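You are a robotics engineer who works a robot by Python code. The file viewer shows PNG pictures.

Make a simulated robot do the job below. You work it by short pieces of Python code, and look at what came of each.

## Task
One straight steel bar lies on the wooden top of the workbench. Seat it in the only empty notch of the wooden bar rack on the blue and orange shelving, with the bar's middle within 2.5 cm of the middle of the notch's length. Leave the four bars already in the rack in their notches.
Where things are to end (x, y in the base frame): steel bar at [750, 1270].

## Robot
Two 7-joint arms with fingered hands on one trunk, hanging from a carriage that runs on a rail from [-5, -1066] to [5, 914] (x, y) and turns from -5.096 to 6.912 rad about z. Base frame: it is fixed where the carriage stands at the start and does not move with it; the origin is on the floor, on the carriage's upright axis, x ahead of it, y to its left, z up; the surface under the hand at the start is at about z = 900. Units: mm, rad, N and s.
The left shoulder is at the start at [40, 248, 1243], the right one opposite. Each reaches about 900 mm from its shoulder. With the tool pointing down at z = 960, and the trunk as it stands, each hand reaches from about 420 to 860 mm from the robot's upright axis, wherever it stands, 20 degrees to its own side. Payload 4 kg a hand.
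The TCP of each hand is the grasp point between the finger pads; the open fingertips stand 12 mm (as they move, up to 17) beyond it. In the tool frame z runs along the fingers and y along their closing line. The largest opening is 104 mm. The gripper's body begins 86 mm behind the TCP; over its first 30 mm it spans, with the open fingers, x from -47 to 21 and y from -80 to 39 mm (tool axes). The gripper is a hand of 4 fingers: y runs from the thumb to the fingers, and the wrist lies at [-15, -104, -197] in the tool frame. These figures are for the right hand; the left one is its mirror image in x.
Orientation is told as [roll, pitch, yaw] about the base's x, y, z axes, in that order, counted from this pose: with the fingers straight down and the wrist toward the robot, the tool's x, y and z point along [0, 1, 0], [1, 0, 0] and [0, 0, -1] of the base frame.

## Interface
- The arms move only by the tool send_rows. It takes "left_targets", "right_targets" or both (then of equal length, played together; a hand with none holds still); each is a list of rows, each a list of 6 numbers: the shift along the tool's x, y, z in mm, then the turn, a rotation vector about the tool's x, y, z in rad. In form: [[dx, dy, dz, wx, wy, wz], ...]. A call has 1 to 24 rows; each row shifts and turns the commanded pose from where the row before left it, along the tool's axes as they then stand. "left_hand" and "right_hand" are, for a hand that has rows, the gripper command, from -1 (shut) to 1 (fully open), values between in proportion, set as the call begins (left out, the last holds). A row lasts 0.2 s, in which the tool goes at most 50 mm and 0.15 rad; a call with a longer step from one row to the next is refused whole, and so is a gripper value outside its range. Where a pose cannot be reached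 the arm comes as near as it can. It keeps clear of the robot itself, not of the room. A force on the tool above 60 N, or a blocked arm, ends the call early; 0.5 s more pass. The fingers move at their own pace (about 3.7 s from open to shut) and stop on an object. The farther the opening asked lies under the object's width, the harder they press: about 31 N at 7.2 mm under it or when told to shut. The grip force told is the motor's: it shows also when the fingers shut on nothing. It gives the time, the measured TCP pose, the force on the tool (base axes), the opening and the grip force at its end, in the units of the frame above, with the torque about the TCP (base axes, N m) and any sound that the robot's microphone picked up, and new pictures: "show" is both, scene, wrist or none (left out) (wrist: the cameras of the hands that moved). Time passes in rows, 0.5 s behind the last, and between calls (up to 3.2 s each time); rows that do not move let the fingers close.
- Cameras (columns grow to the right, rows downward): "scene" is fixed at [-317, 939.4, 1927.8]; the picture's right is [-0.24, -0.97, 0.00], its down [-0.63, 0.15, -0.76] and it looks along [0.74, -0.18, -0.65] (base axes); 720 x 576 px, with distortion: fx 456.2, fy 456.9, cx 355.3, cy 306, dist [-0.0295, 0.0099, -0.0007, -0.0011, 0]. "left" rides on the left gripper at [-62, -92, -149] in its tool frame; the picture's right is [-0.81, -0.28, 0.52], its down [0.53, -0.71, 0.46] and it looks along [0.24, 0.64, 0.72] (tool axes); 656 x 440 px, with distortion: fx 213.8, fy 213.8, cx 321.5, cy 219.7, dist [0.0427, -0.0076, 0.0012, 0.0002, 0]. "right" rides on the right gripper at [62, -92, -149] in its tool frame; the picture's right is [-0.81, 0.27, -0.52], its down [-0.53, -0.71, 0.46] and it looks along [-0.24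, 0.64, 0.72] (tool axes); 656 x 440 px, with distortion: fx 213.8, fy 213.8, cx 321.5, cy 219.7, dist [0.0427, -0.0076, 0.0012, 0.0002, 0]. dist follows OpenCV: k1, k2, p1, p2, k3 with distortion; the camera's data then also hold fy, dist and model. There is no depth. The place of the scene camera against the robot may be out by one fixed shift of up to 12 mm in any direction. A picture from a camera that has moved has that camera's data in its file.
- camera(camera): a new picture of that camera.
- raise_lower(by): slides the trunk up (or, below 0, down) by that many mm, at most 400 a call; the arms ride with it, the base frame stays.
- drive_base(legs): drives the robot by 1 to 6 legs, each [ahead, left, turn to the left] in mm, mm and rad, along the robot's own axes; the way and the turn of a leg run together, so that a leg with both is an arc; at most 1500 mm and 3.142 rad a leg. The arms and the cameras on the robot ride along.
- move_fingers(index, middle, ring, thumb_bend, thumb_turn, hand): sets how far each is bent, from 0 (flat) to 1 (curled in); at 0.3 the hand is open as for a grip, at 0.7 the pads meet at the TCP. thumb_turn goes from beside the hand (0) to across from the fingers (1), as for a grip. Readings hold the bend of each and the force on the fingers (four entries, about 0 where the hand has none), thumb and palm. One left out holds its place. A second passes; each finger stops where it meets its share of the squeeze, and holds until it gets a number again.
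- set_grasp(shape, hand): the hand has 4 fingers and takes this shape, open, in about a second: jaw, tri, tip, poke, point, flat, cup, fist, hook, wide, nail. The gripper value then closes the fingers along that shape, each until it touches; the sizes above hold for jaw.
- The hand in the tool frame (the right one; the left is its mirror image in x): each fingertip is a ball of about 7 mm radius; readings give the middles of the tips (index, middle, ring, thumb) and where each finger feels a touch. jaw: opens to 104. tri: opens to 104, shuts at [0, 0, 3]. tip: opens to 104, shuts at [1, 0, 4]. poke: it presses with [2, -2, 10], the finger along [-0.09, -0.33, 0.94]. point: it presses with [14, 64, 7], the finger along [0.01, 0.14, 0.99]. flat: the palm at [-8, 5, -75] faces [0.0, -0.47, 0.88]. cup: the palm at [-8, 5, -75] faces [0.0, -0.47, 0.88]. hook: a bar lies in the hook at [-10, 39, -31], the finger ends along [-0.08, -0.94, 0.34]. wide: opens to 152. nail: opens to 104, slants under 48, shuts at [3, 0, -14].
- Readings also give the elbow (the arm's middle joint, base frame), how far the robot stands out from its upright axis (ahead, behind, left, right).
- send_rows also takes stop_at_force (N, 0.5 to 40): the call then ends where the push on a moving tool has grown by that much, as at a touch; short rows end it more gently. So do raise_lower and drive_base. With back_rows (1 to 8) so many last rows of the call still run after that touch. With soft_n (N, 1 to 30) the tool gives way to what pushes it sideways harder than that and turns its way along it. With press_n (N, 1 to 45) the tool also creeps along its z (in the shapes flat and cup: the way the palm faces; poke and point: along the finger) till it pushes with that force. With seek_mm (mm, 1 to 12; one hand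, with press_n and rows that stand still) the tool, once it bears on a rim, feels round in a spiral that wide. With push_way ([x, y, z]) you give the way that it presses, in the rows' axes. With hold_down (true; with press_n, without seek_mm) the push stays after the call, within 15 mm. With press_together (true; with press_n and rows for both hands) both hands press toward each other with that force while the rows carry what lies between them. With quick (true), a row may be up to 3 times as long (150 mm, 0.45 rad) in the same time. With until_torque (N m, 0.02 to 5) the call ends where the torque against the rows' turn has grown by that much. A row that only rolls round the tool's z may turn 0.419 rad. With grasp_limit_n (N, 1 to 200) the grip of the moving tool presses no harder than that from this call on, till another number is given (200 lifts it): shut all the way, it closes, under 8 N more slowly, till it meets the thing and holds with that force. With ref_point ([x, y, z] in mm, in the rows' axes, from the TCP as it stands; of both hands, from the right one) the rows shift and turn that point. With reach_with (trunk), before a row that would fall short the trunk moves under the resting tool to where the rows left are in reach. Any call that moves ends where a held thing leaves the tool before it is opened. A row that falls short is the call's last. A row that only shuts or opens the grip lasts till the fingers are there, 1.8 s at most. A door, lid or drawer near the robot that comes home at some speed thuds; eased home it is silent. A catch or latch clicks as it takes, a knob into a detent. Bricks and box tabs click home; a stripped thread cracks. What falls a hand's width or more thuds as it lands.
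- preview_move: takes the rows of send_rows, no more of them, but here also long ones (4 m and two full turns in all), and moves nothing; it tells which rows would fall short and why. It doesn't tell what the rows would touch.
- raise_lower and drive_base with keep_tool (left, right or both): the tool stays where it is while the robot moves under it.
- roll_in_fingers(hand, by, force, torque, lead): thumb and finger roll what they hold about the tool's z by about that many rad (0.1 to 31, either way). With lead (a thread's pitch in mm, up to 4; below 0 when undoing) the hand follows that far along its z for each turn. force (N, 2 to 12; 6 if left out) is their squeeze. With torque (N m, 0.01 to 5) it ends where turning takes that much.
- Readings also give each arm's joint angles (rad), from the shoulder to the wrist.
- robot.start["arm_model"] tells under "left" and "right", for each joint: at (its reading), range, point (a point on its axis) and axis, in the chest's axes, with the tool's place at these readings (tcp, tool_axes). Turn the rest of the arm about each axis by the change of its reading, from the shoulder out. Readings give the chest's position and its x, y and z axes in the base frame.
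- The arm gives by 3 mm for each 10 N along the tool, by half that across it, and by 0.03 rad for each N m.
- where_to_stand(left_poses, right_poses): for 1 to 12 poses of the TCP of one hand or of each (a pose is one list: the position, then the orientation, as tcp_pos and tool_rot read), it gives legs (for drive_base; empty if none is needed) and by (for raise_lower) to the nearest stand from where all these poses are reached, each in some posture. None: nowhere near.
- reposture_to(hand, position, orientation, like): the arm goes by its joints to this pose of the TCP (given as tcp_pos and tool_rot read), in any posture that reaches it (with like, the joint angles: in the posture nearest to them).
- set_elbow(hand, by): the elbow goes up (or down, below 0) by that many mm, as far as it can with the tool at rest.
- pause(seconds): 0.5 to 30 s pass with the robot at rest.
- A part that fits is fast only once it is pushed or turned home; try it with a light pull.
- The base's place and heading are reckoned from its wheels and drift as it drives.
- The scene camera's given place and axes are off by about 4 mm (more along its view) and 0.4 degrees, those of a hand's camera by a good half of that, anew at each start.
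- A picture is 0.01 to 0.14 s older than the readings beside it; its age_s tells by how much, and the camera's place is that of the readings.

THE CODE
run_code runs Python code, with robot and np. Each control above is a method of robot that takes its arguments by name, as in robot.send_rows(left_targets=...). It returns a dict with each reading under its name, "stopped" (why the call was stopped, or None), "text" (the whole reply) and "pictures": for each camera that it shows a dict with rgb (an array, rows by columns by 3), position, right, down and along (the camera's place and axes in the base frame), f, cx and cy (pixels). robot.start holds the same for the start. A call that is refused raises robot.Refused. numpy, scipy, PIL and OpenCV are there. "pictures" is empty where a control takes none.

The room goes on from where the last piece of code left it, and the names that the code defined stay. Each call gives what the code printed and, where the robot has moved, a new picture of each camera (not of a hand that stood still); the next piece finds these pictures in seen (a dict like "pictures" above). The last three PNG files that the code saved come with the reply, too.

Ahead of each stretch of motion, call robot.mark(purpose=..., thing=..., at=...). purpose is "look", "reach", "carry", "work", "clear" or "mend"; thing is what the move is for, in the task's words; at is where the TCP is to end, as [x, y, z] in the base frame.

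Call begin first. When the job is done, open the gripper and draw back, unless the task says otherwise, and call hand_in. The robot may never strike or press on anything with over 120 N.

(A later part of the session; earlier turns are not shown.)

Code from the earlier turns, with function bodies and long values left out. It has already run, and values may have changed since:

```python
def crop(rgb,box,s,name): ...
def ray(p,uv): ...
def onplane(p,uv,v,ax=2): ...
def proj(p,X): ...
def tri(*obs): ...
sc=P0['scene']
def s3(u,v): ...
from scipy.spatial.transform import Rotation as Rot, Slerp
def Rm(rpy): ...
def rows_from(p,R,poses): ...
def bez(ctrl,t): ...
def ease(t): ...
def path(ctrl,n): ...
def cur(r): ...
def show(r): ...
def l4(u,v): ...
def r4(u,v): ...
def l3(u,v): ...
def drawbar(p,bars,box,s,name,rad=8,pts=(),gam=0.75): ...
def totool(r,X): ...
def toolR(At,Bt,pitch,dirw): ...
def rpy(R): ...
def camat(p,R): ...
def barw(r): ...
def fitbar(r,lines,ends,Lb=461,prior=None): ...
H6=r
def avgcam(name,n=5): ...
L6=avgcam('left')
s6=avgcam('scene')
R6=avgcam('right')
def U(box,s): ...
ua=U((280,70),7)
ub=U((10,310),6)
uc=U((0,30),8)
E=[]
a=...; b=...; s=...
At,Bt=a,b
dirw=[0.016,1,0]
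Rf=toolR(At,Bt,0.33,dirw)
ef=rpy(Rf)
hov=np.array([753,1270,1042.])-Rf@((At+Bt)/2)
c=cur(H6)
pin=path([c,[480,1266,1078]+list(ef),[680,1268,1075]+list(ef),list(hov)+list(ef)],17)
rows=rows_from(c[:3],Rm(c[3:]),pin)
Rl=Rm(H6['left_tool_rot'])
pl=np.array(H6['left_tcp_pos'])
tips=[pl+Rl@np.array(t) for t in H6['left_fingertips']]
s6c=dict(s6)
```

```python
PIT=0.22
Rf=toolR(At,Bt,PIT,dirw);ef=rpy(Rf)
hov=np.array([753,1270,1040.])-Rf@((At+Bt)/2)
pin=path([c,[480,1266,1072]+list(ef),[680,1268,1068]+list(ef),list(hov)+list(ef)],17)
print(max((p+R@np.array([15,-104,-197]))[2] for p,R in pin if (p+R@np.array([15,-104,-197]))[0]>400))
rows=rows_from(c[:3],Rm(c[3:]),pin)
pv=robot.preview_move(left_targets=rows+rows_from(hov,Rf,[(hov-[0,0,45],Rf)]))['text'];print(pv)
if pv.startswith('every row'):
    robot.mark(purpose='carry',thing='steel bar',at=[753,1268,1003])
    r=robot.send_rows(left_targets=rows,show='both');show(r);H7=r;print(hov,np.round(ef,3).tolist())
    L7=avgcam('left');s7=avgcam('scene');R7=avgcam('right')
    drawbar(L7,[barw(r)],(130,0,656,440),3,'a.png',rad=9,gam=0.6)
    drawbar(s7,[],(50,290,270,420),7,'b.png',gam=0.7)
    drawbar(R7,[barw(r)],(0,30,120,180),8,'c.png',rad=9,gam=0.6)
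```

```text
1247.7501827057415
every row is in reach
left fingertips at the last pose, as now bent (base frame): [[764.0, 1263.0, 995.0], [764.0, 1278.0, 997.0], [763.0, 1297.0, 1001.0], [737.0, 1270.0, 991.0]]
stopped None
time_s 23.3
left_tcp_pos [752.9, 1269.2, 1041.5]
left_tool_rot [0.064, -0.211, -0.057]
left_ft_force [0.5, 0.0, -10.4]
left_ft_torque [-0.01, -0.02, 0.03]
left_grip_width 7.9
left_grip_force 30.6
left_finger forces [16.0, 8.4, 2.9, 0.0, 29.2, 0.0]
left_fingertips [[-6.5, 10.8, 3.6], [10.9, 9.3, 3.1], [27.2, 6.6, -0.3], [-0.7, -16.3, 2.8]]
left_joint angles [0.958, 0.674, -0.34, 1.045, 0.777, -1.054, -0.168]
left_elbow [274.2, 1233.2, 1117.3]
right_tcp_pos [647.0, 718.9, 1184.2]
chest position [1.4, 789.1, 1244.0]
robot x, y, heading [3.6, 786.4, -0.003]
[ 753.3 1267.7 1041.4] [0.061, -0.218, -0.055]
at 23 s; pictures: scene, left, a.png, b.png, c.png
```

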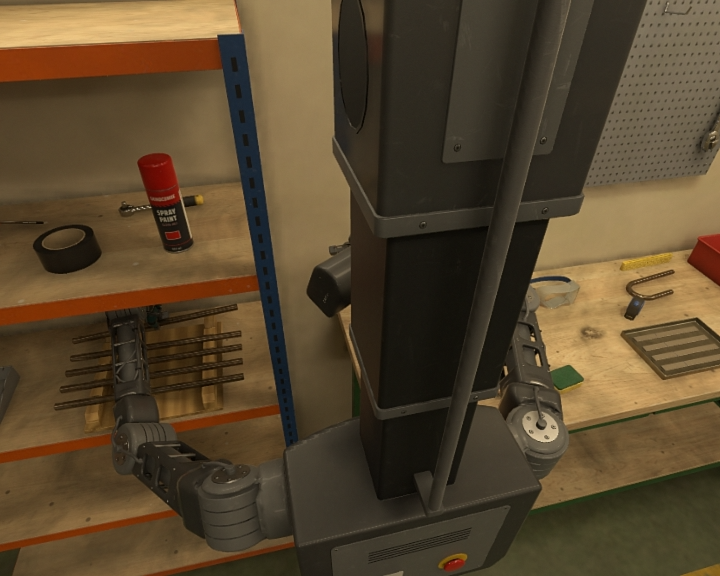

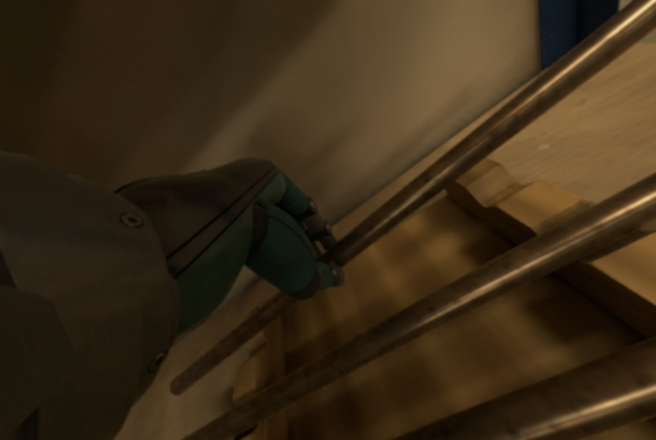

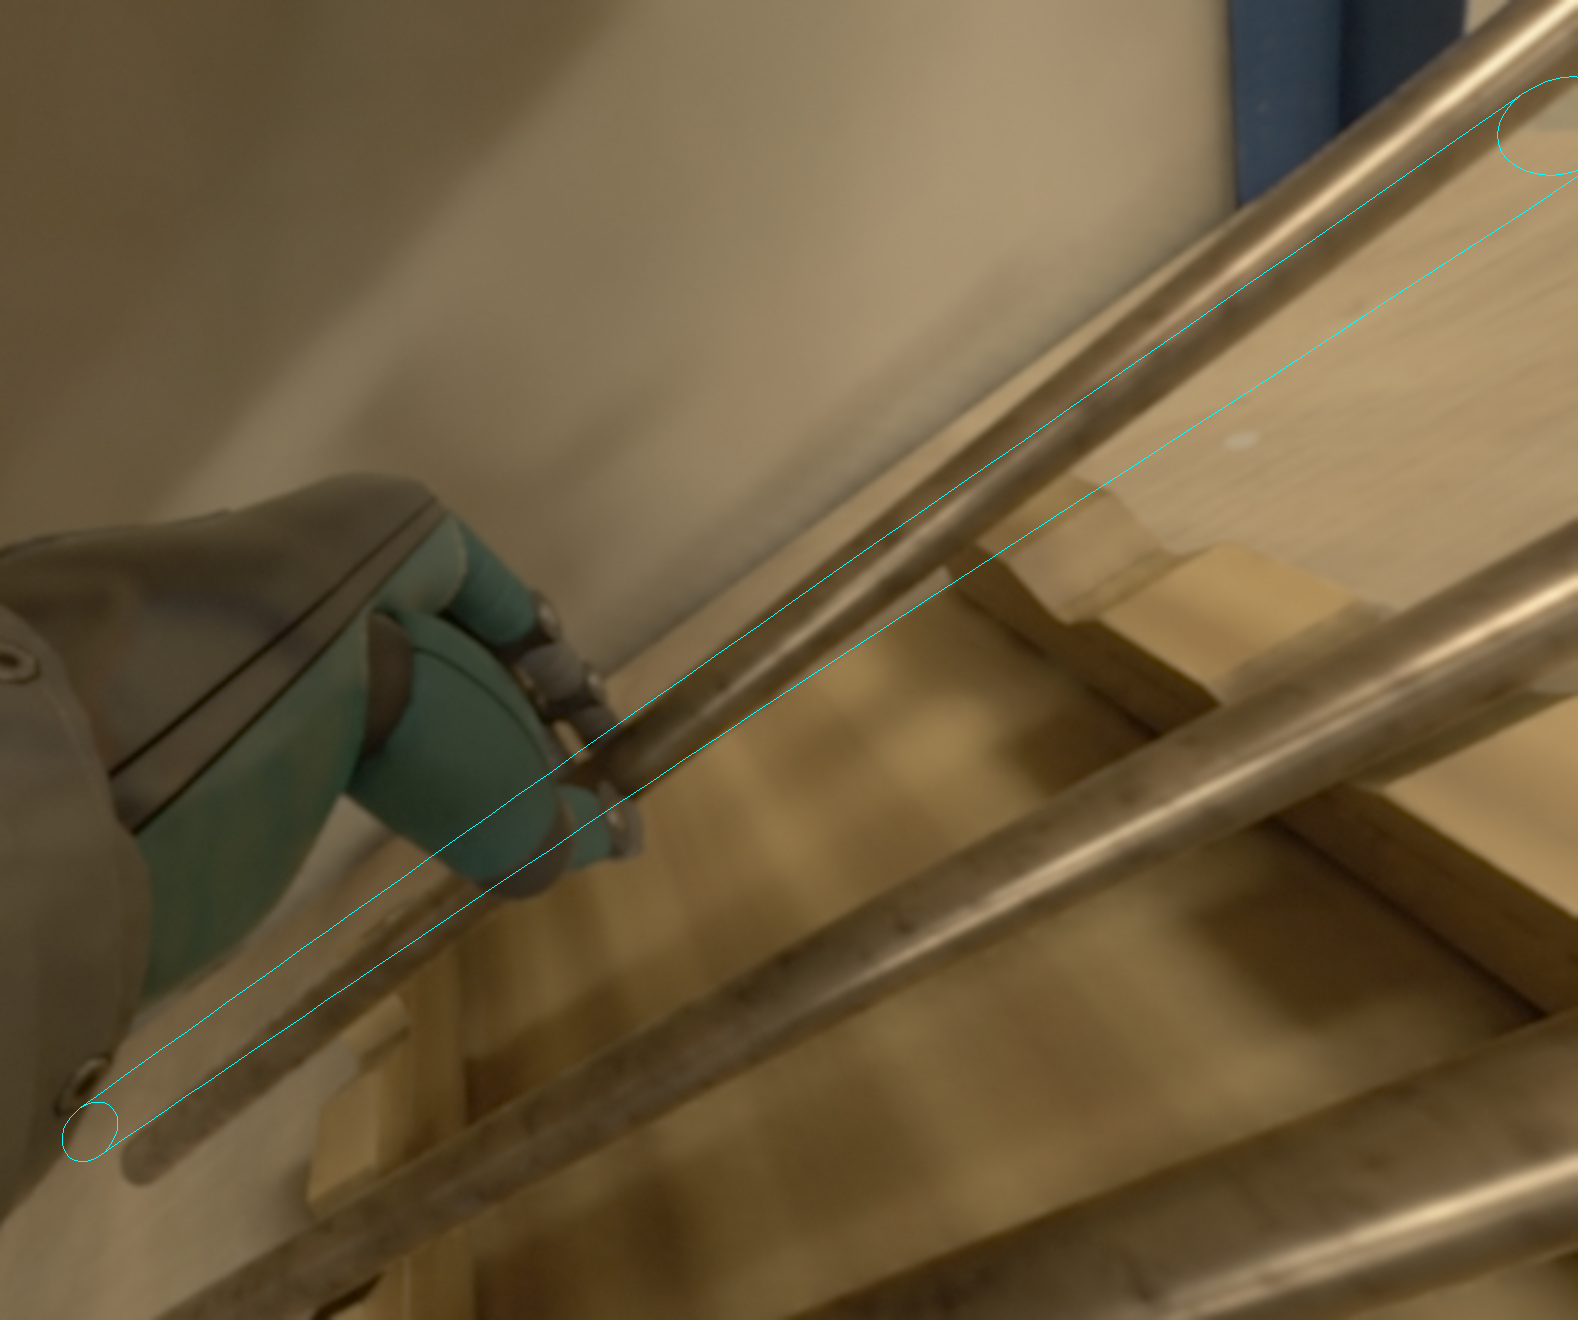

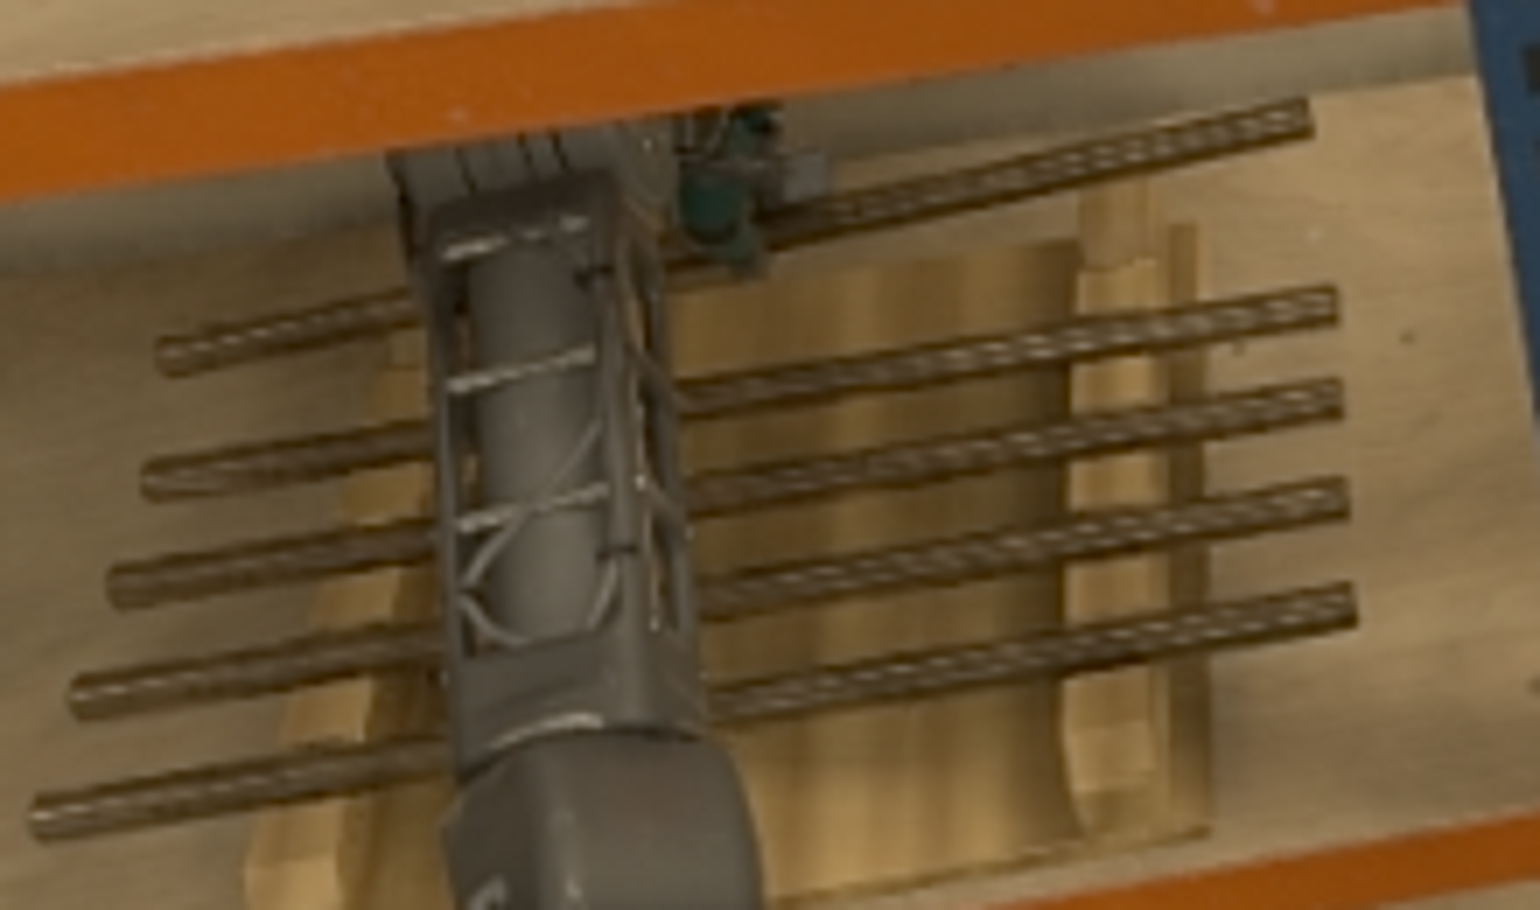

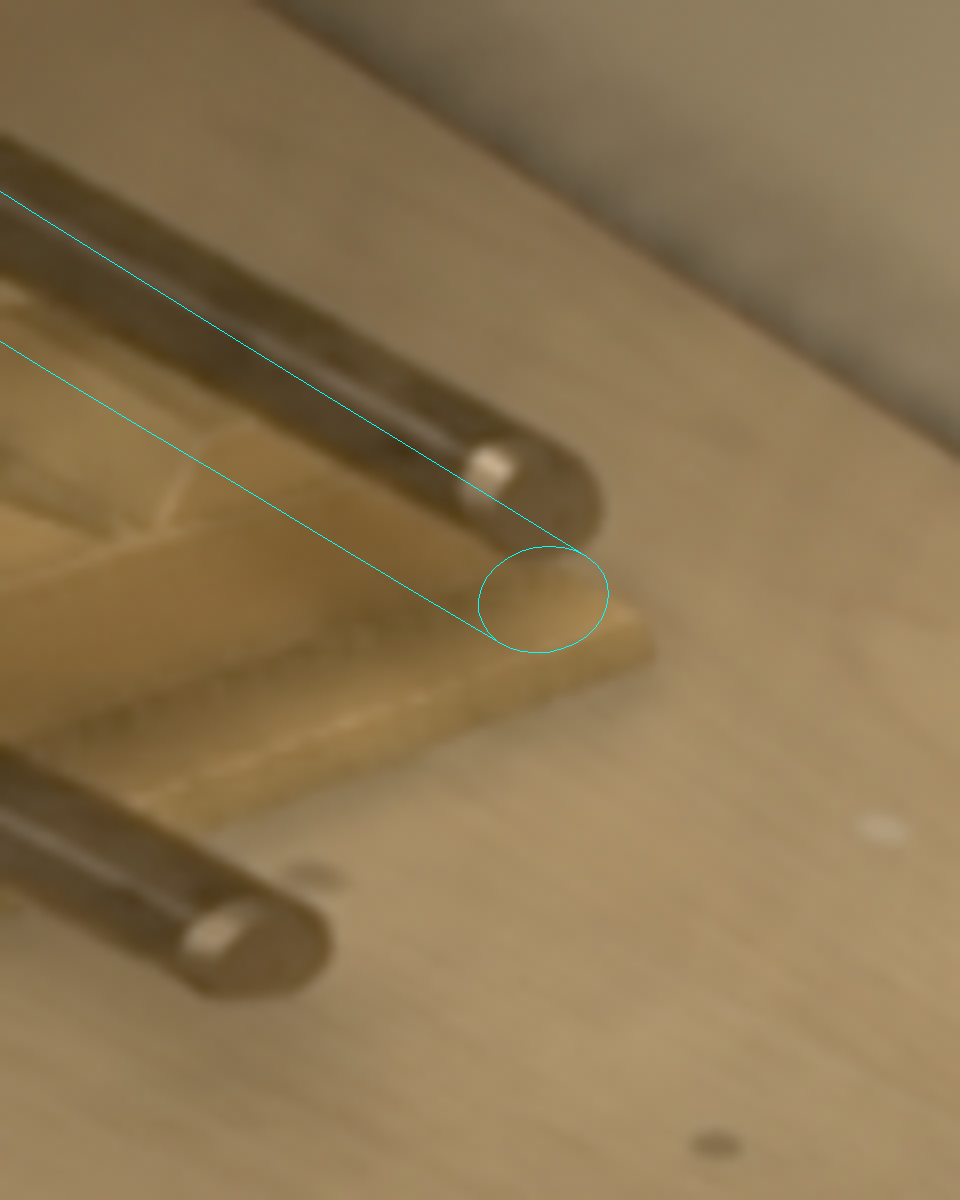

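```python
ua=U((130,0),3);ub=U((50,290),7);uc=U((0,30),8)
print('B',tri((s7,ub(1311,116)),(R7,uc(540,505))),'nbr B',tri((s7,ub(1337,303)),(R7,uc(272,952))))
print('A',tri((s7,ub(161,358)),(L7,ua(146,1158))))
(a,b),s=fitbar(H7,[(L7,ua(1500,70)),(L7,ua(1200,300)),(L7,ua(900,545)),(L7,ua(700,705)),(L7,ua(300,1030))],[(s7,ub(161,358),'A',1),(s7,ub(1311,116),'B',1),(L7,ua(146,1158),'A',0),(R7,uc(540,505),'B',0)],Lb=463)
print(a,b,s.x,s.fun);At,Bt=a,b;print(barw(H7))
for z in (998,1002,1006):
    print(z,'nbr',[onplane(L7,ua(*uv),z) for uv in [(1500,630),(1000,892),(600,1115),(300,1275)]],'scene',onplane(s7,ub(145,483),z),onplane(s7,ub(1337,303),z))
for z in (990,994):
    print(z,'notch floor R',[onplane(L7,ua(*uv),z) for uv in [(1062,617),(1170,555)]],'L',[onplane(L7,ua(*uv),z) for uv in [(408,1030),(358,1062)]])
for z in (1003,1007):
    print(z,'near lip R',[onplane(L7,ua(*uv),z) for uv in [(1098,620),(1225,542)]],'far lip',[onplane(L7,ua(*uv),z) for uv in [(1005,565),(1112,495)]],'near lip L',[onplane(L7,ua(*uv),z) for uv in [(382,1063),(325,1105)]],'far',[onplane(L7,ua(*uv),z) for uv in [(395,1000),(343,1040)]])
drawbar(L7,[barw(H7),([757,1502,1002],[749.5,1039,1002]),([704,1502,1002],[697,1039,1002])],(130,0,656,440),3,'a.png',rad=9,gam=0.6)
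```

```text
B (array([ 748.7, 1034.4, 1065.6]), [3.647105709370006, 3.6471057093699386]) nbr B (array([ 693.7, 1035.1, 1010.5]), [2.9553714170497978, 2.9553714170498604])
A (array([ 752. , 1497.9, 1025. ]), [5.3928352698455, 5.392835269845854])
[228.1 -20.1  32.1] [-229.6   14.7  -28. ] [-0.8 -2.7  2.  -0.1  0.1 -4.6  1.  -7.1] [ 0.2 -1.   0.2  0.3  0.3 -0.5 -0.3 -0.8  0.1  0.4  0.2  0.2  0.1  0.3
  0.4 -0.1  0.2 -0.1 -0.2 -0.9  0.2 -1.4]
(array([ 750. , 1499.4, 1020.3]), array([ 751.3, 1037.9, 1057.6]))
998 nbr [array([ 695.8, 1106.1,  998. ]), array([ 695.5, 1200.5,  998. ]), array([ 694.7, 1313.7,  998. ]), array([ 697.9, 1429.9,  998. ])] scene [ 717.2 1508.6  998. ] [ 711.3 1038.3  998. ]
1002 nbr [array([ 694.2, 1108.5, 1002. ]), array([ 693.9, 1200.7, 1002. ]), array([ 693.1, 1311.1, 1002. ]), array([ 696.2, 1424.5, 1002. ])] scene [ 712.8 1506.1 1002. ] [ 706.8 1037.8 1002. ]
1006 nbr [array([ 692.6, 1110.9, 1006. ]), array([ 692.2, 1200.8, 1006. ]), array([ 691.5, 1308.5, 1006. ]), array([ 694.5, 1419.1, 1006. ])] scene [ 708.3 1503.7 1006. ] [ 702.4 1037.4 1006. ]
990 notch floor R [array([ 751.3, 1141.7,  990. ]), array([ 750. , 1114.5,  990. ])] L [array([ 753.9, 1394.5,  990. ]), array([ 754.4, 1421.1,  990. ])]
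994 notch floor R [array([ 748.5, 1143.2,  994. ]), array([ 747.2, 1116.6,  994. ])] L [array([ 751. , 1390.1,  994. ]), array([ 751.5, 1416.2,  994. ])]
1003 near lip R [array([ 736.1, 1142.7, 1003. ]), array([ 736.2, 1113.5, 1003. ])] far lip [array([ 766. , 1143.1, 1003. ]), array([ 765.8, 1113.6, 1003. ])] near lip L [array([ 739.3, 1392.6, 1003. ]), array([ 738. , 1420.6, 1003. ])] far [array([ 758. , 1387.4, 1003. ]), array([ 756.4, 1414.4, 1003. ])]
1007 near lip R [array([ 733.4, 1144.3, 1007. ]), array([ 733.5, 1115.8, 1007. ])] far lip [array([ 762.6, 1144.7, 1007. ]), array([ 762.4, 1115.9, 1007. ])] near lip L [array([ 736.6, 1388. , 1007. ]), array([ 735.2, 1415.2, 1007. ])] far [array([ 754.8, 1382.9, 1007. ]), array([ 753.2, 1409.2, 1007. ])]
at 23 s; pictures: a.png
```

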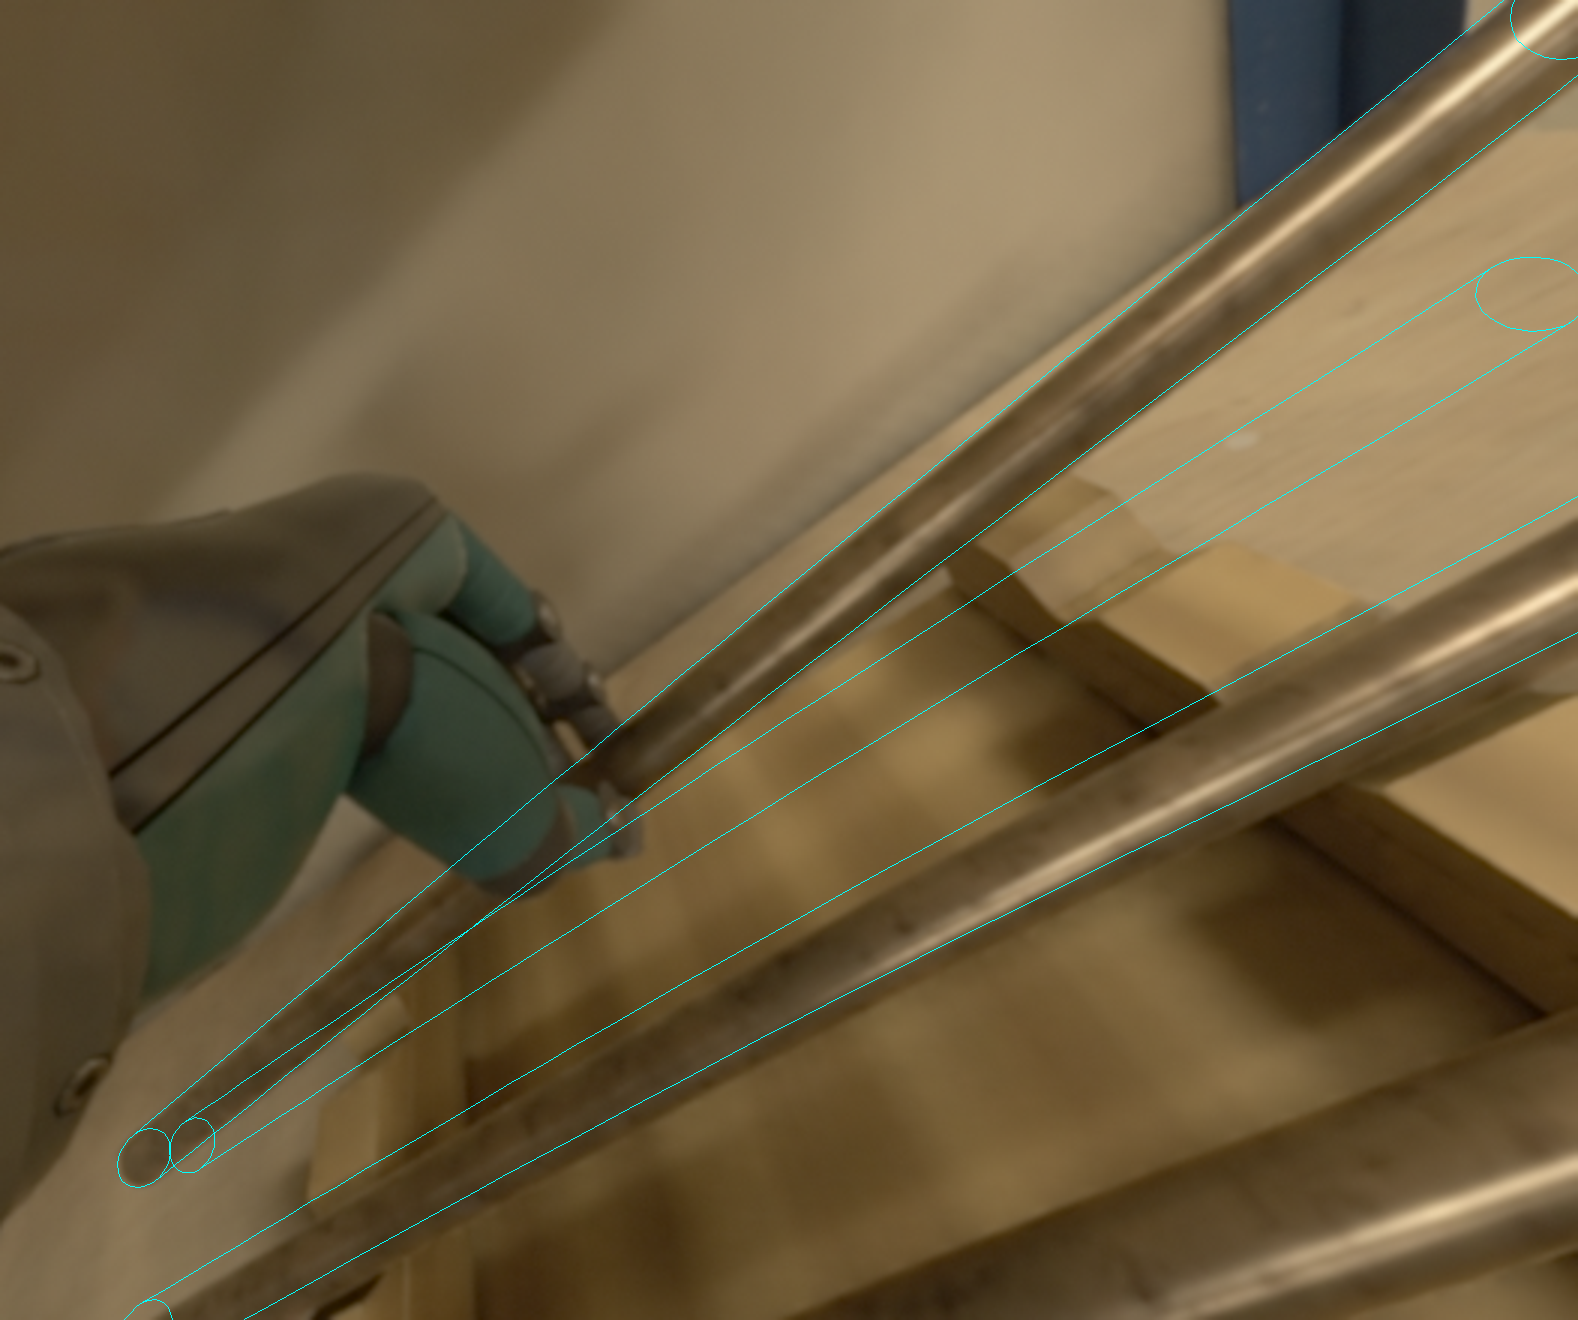

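```python
Rs=toolR(At,Bt,0.215,[0.006,1,-0.01]);es=rpy(Rs);print(np.round(es,3).tolist())
Ct=(At+Bt)/2
c=cur(H7);p0=np.array(c[:3]);Rc=Rm(c[3:])
sl=Slerp([0,1],Rot.from_matrix([Rc,Rs]))
C0=p0+Rc@Ct
poses=[]
for t,z in [(0.12,1036),(0.32,1031.5),(0.55,1027),(0.77,1022.5),(0.92,1018),(1,1014),(1,1010.5),(1,1007.5),(1,1005),(1,1003),(1,1001.5),(1,1000),(1,998.8),(1,997.8)]:
    Q=sl(t).as_matrix();xy=C0[:2]*(1-t)+np.array([749.5,1268])*t
    poses.append((np.array([xy[0],xy[1],z])-Q@Ct,Q))
robot.mark(purpose='carry',thing='steel bar',at=[float(v) for v in poses[-1][0]])
r=robot.send_rows(left_targets=rows_from(p0,Rc,poses),stop_at_force=12,show='both');show(r);print(r.get('left_touch'),poses[-1][0]);H8=r
print([l for l in r['text'].split('\n') if 'sound' in l or 'heard' in l])
L8=avgcam('left');s8=avgcam('scene');R8=avgcam('right')
drawbar(L8,[],(130,0,656,440),3,'a.png',rad=9,gam=0.6)
drawbar(s8,[],(50,290,270,420),7,'b.png',gam=0.7)
drawbar(R8,[],(0,30,120,180),8,'c.png',rad=9,gam=0.6)
```

```text
[0.136, -0.205, -0.081]
stopped None
time_s 26.5
left_tcp_pos [754.4, 1268.1, 1003.9]
left_tool_rot [0.134, -0.219, -0.075]
left_ft_force [0.8, 0.2, -4.3]
left_ft_torque [0.01, -0.02, 0.04]
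left_grip_width 7.8
left_grip_force 30.9
left_finger forces [16.8, 9.1, 4.5, 0.0, 29.6, 0.0]
left_fingertips [[-6.5, 10.8, 3.6], [9.8, 10.2, 3.2], [27.2, 6.6, -0.3], [-0.7, -16.3, 2.8]]
left_joint angles [0.89, 0.667, -0.363, 1.065, 0.721, -0.977, -0.161]
left_elbow [269.0, 1230.0, 1102.8]
right_tcp_pos [648.0, 719.5, 1186.1]
chest position [3.1, 788.7, 1242.9]
robot x, y, heading [3.6, 786.4, -0.003]
[[-7.7, 6.2, 3.9], [9.0, 4.9, 2.9], [25.8, 2.6, 1.7], [-1.0, -12.8, 2.7]] [ 751.7 1268.3 1000.4]
[]
at 26 s; pictures: scene, left, a.png, b.png, c.png
```

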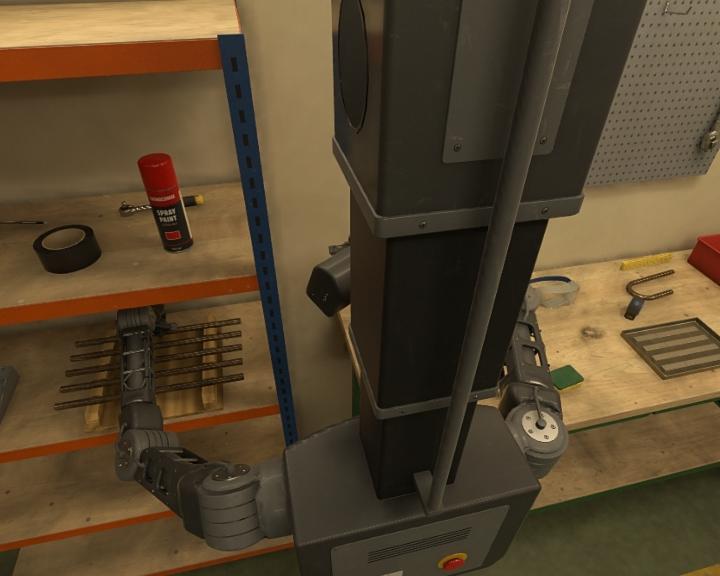

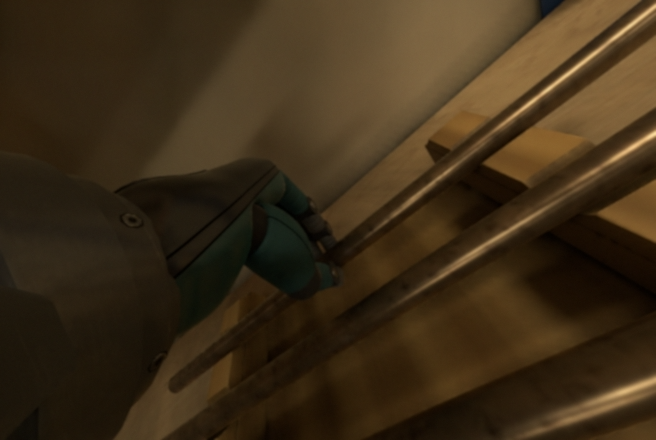

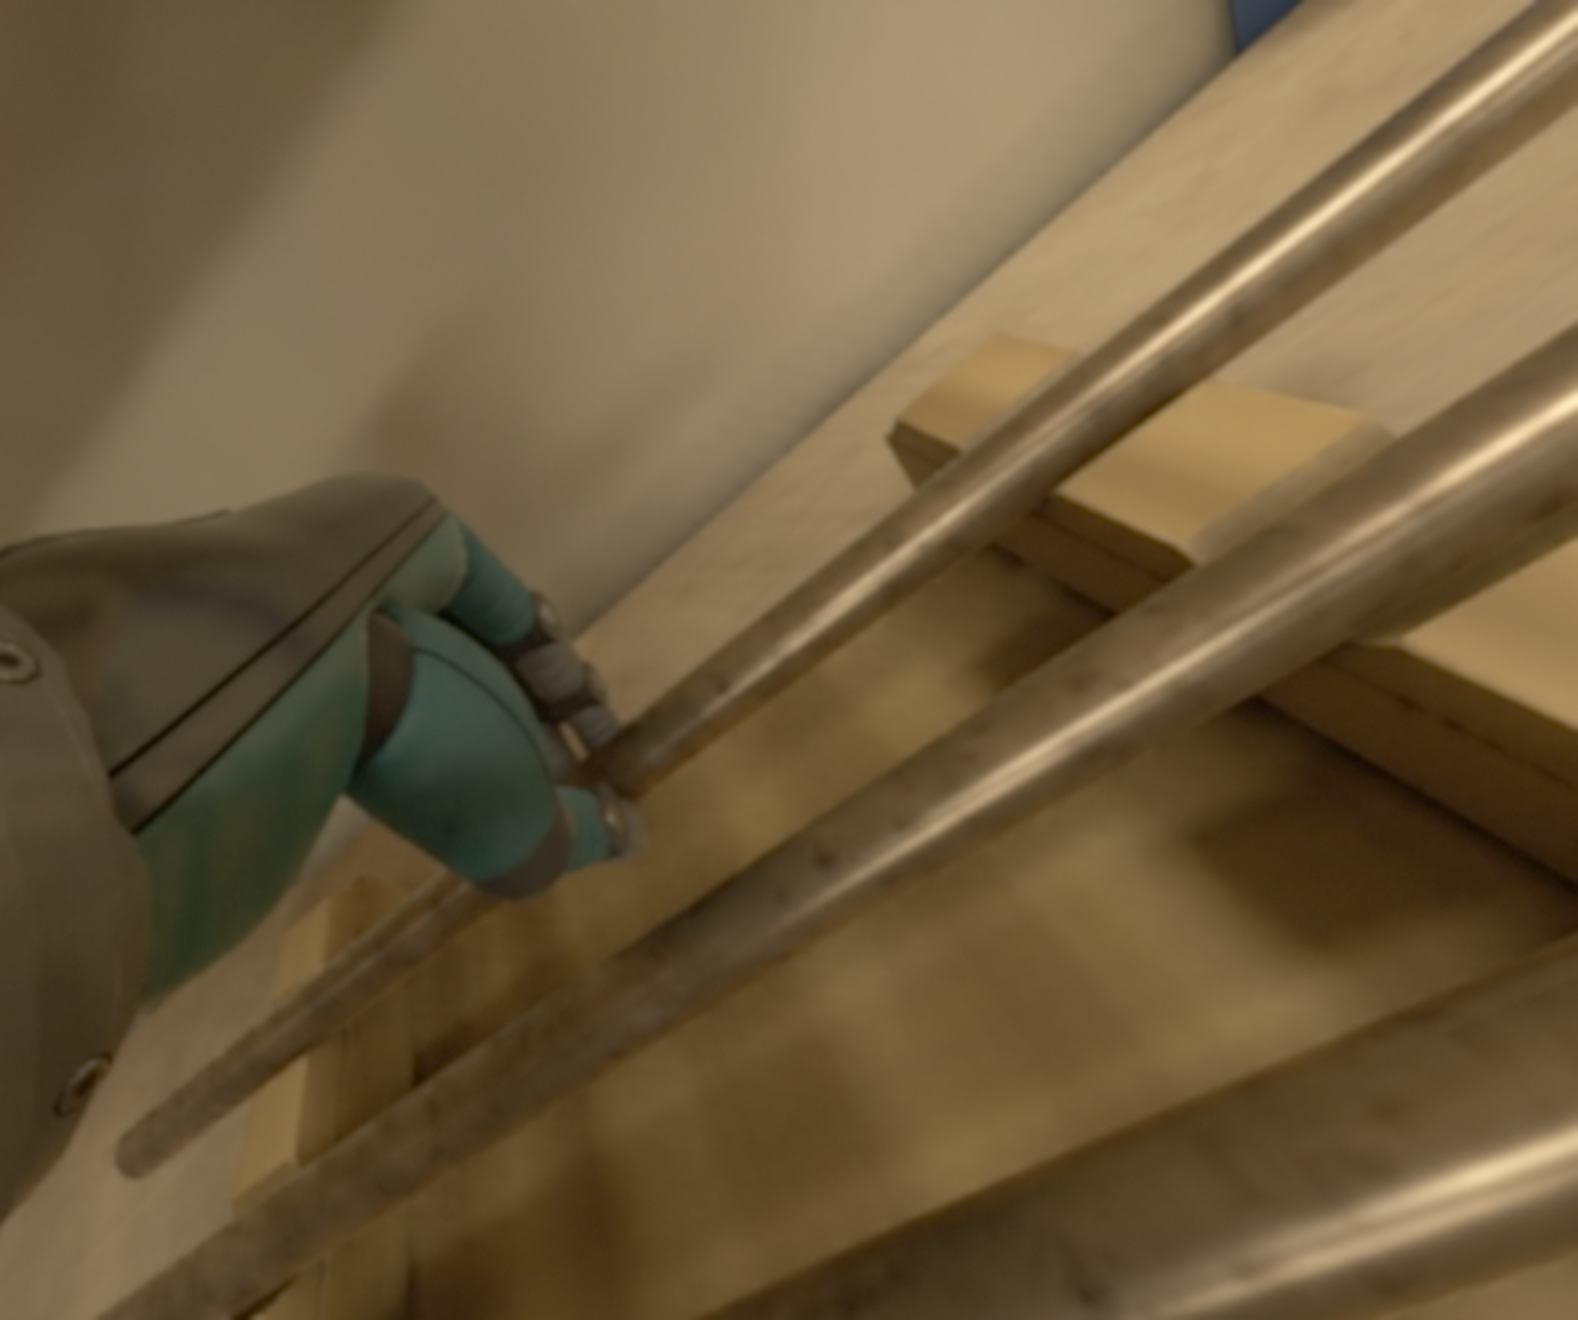

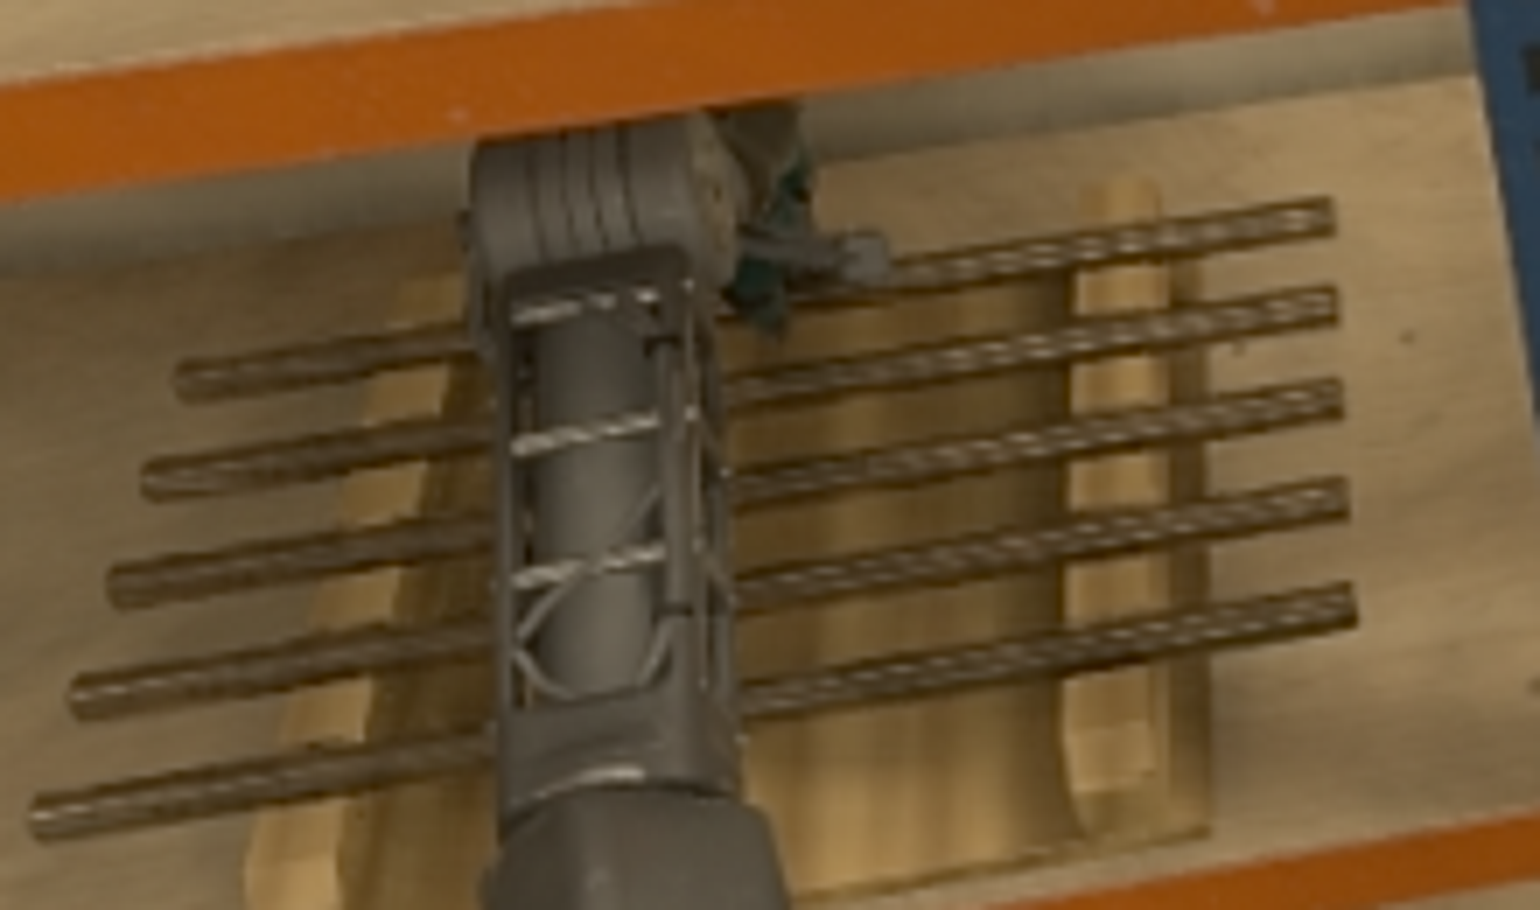

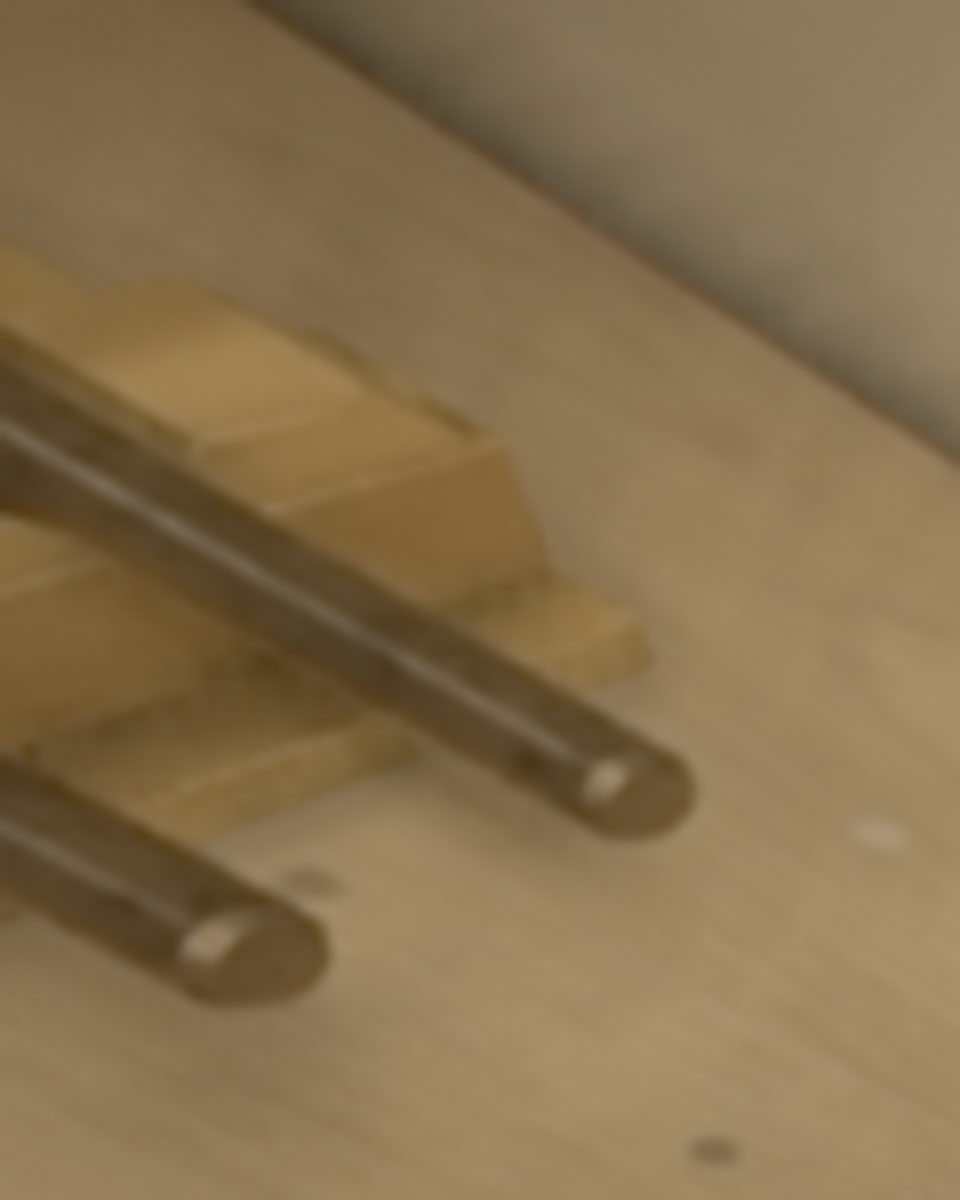

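```python
robot.mark(purpose='clear',thing='steel bar',at=[380,1262,1100])
r=robot.send_rows(left_targets=[[0,0,0,0,0,0]],left_hand=-0.40);show(r);H9=r
if r['left_grip_width']>25 and max(r['left_finger forces'])<1.5 and np.linalg.norm(r['left_ft_force'])<3:
    c=cur(r)
    pout=path([c,[750,1268,1085]+c[3:],[740,1268,1075,0.05,-0.24,-0.05],[520,1265,1070,0,-0.26,0],[380,1262,1090,0,-0.15,0]],16)
    for p,R in pout: print(p,'wrist',p+R@np.array([15,-104,-197]))
    r=robot.send_rows(left_targets=rows_from(c[:3],Rm(c[3:]),pout),show='both');show(r);H10=r
    L9=avgcam('left');s9=avgcam('scene');R9=avgcam('right')
    drawbar(L9,[],(200,60,500,380),4,'a.png',gam=0.6)
    drawbar(s9,[],(50,290,270,420),7,'b.png',gam=0.7)
    drawbar(R9,[],(0,30,120,180),8,'c.png',gam=0.6)
```

```text
stopped None
time_s 29.1
left_tcp_pos [752.4, 1268.5, 1004.3]
left_tool_rot [0.133, -0.216, -0.077]
left_ft_force [0.5, 0.7, -0.5]
left_ft_torque [-0.03, 0.03, -0.01]
left_grip_width 31.2
left_grip_force 0.1
left_finger forces [0.0, 0.0, 0.0, 0.1, 0.0, 0.0]
left_fingertips [[-6.2, 21.4, 3.5], [10.7, 21.5, 4.7], [26.9, 23.1, -0.7], [0.2, -23.6, 2.6]]
left_joint angles [0.887, 0.668, -0.361, 1.068, 0.723, -0.979, -0.162]
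left_elbow [266.7, 1230.7, 1101.9]
right_tcp_pos [648.0, 719.7, 1186.1]
chest position [3.1, 788.9, 1242.8]
robot x, y, heading [3.7, 786.4, -0.003]
[ 752.1 1268.5 1012.2] wrist [ 607.8 1268.3 1182.5]
[ 751.4 1268.4 1022.9] wrist [ 607.  1268.5 1193.2]
[ 749.5 1268.3 1034.8] wrist [ 605. 1269. 1205.]
[ 745.2 1268.2 1046.5] wrist [ 600.4 1269.9 1216.5]
[ 736.5 1268.  1056.6] wrist [ 591.4 1271.3 1226.2]
[ 721.3 1267.7 1064.3] wrist [ 575.7 1273.  1233.5]
[ 698.  1267.4 1069.6] wrist [ 551.9 1274.7 1238.2]
[ 665.8 1266.9 1072.8] wrist [ 519.4 1276.3 1241.1]
[ 625.7 1266.3 1074.7] wrist [ 479.5 1277.5 1243.1]
[ 580.4 1265.6 1076.2] wrist [ 434.9 1278.2 1245.1]
[ 533.4 1264.8 1077.8] wrist [ 389.2 1278.5 1247.8]
[ 488.5 1264.1 1080. ] wrist [ 346.5 1278.4 1251.7]
[ 449.2 1263.4 1082.6] wrist [ 309.7 1278.1 1256.4]
[ 417.6 1262.8 1085.5] wrist [ 280.9 1277.7 1261.3]
[ 394.6 1262.3 1088.1] wrist [ 260.4 1277.3 1265.9]
[ 380. 1262. 1090.] wrist [ 247.7 1277.  1269.2]
stopped None
time_s 32.9
left_tcp_pos [380.9, 1262.4, 1086.7]
left_tool_rot [0.003, -0.146, -0.001]
left_ft_force [0.7, -0.7, -0.2]
left_ft_torque [-0.01, 0.02, -0.01]
left_grip_width 31.2
left_grip_force 0.1
left_finger forces [0.1, 0.1, 0.0, 0.1, 0.0, 0.0]
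left_fingertips [[-6.2, 21.4, 3.5], [11.6, 22.3, 3.3], [26.9, 23.1, -0.7], [0.2, -23.6, 2.6]]
left_joint angles [-0.356, 0.756, 0.92, 2.36, 1.108, -1.552, 0.077]
left_elbow [-14.3, 1278.2, 1032.0]
right_tcp_pos [648.2, 719.6, 1186.3]
chest position [3.3, 788.9, 1242.8]
robot x, y, heading [3.6, 786.4, -0.003]
at 33 s; pictures: scene, left, a.png, b.png, c.png
```

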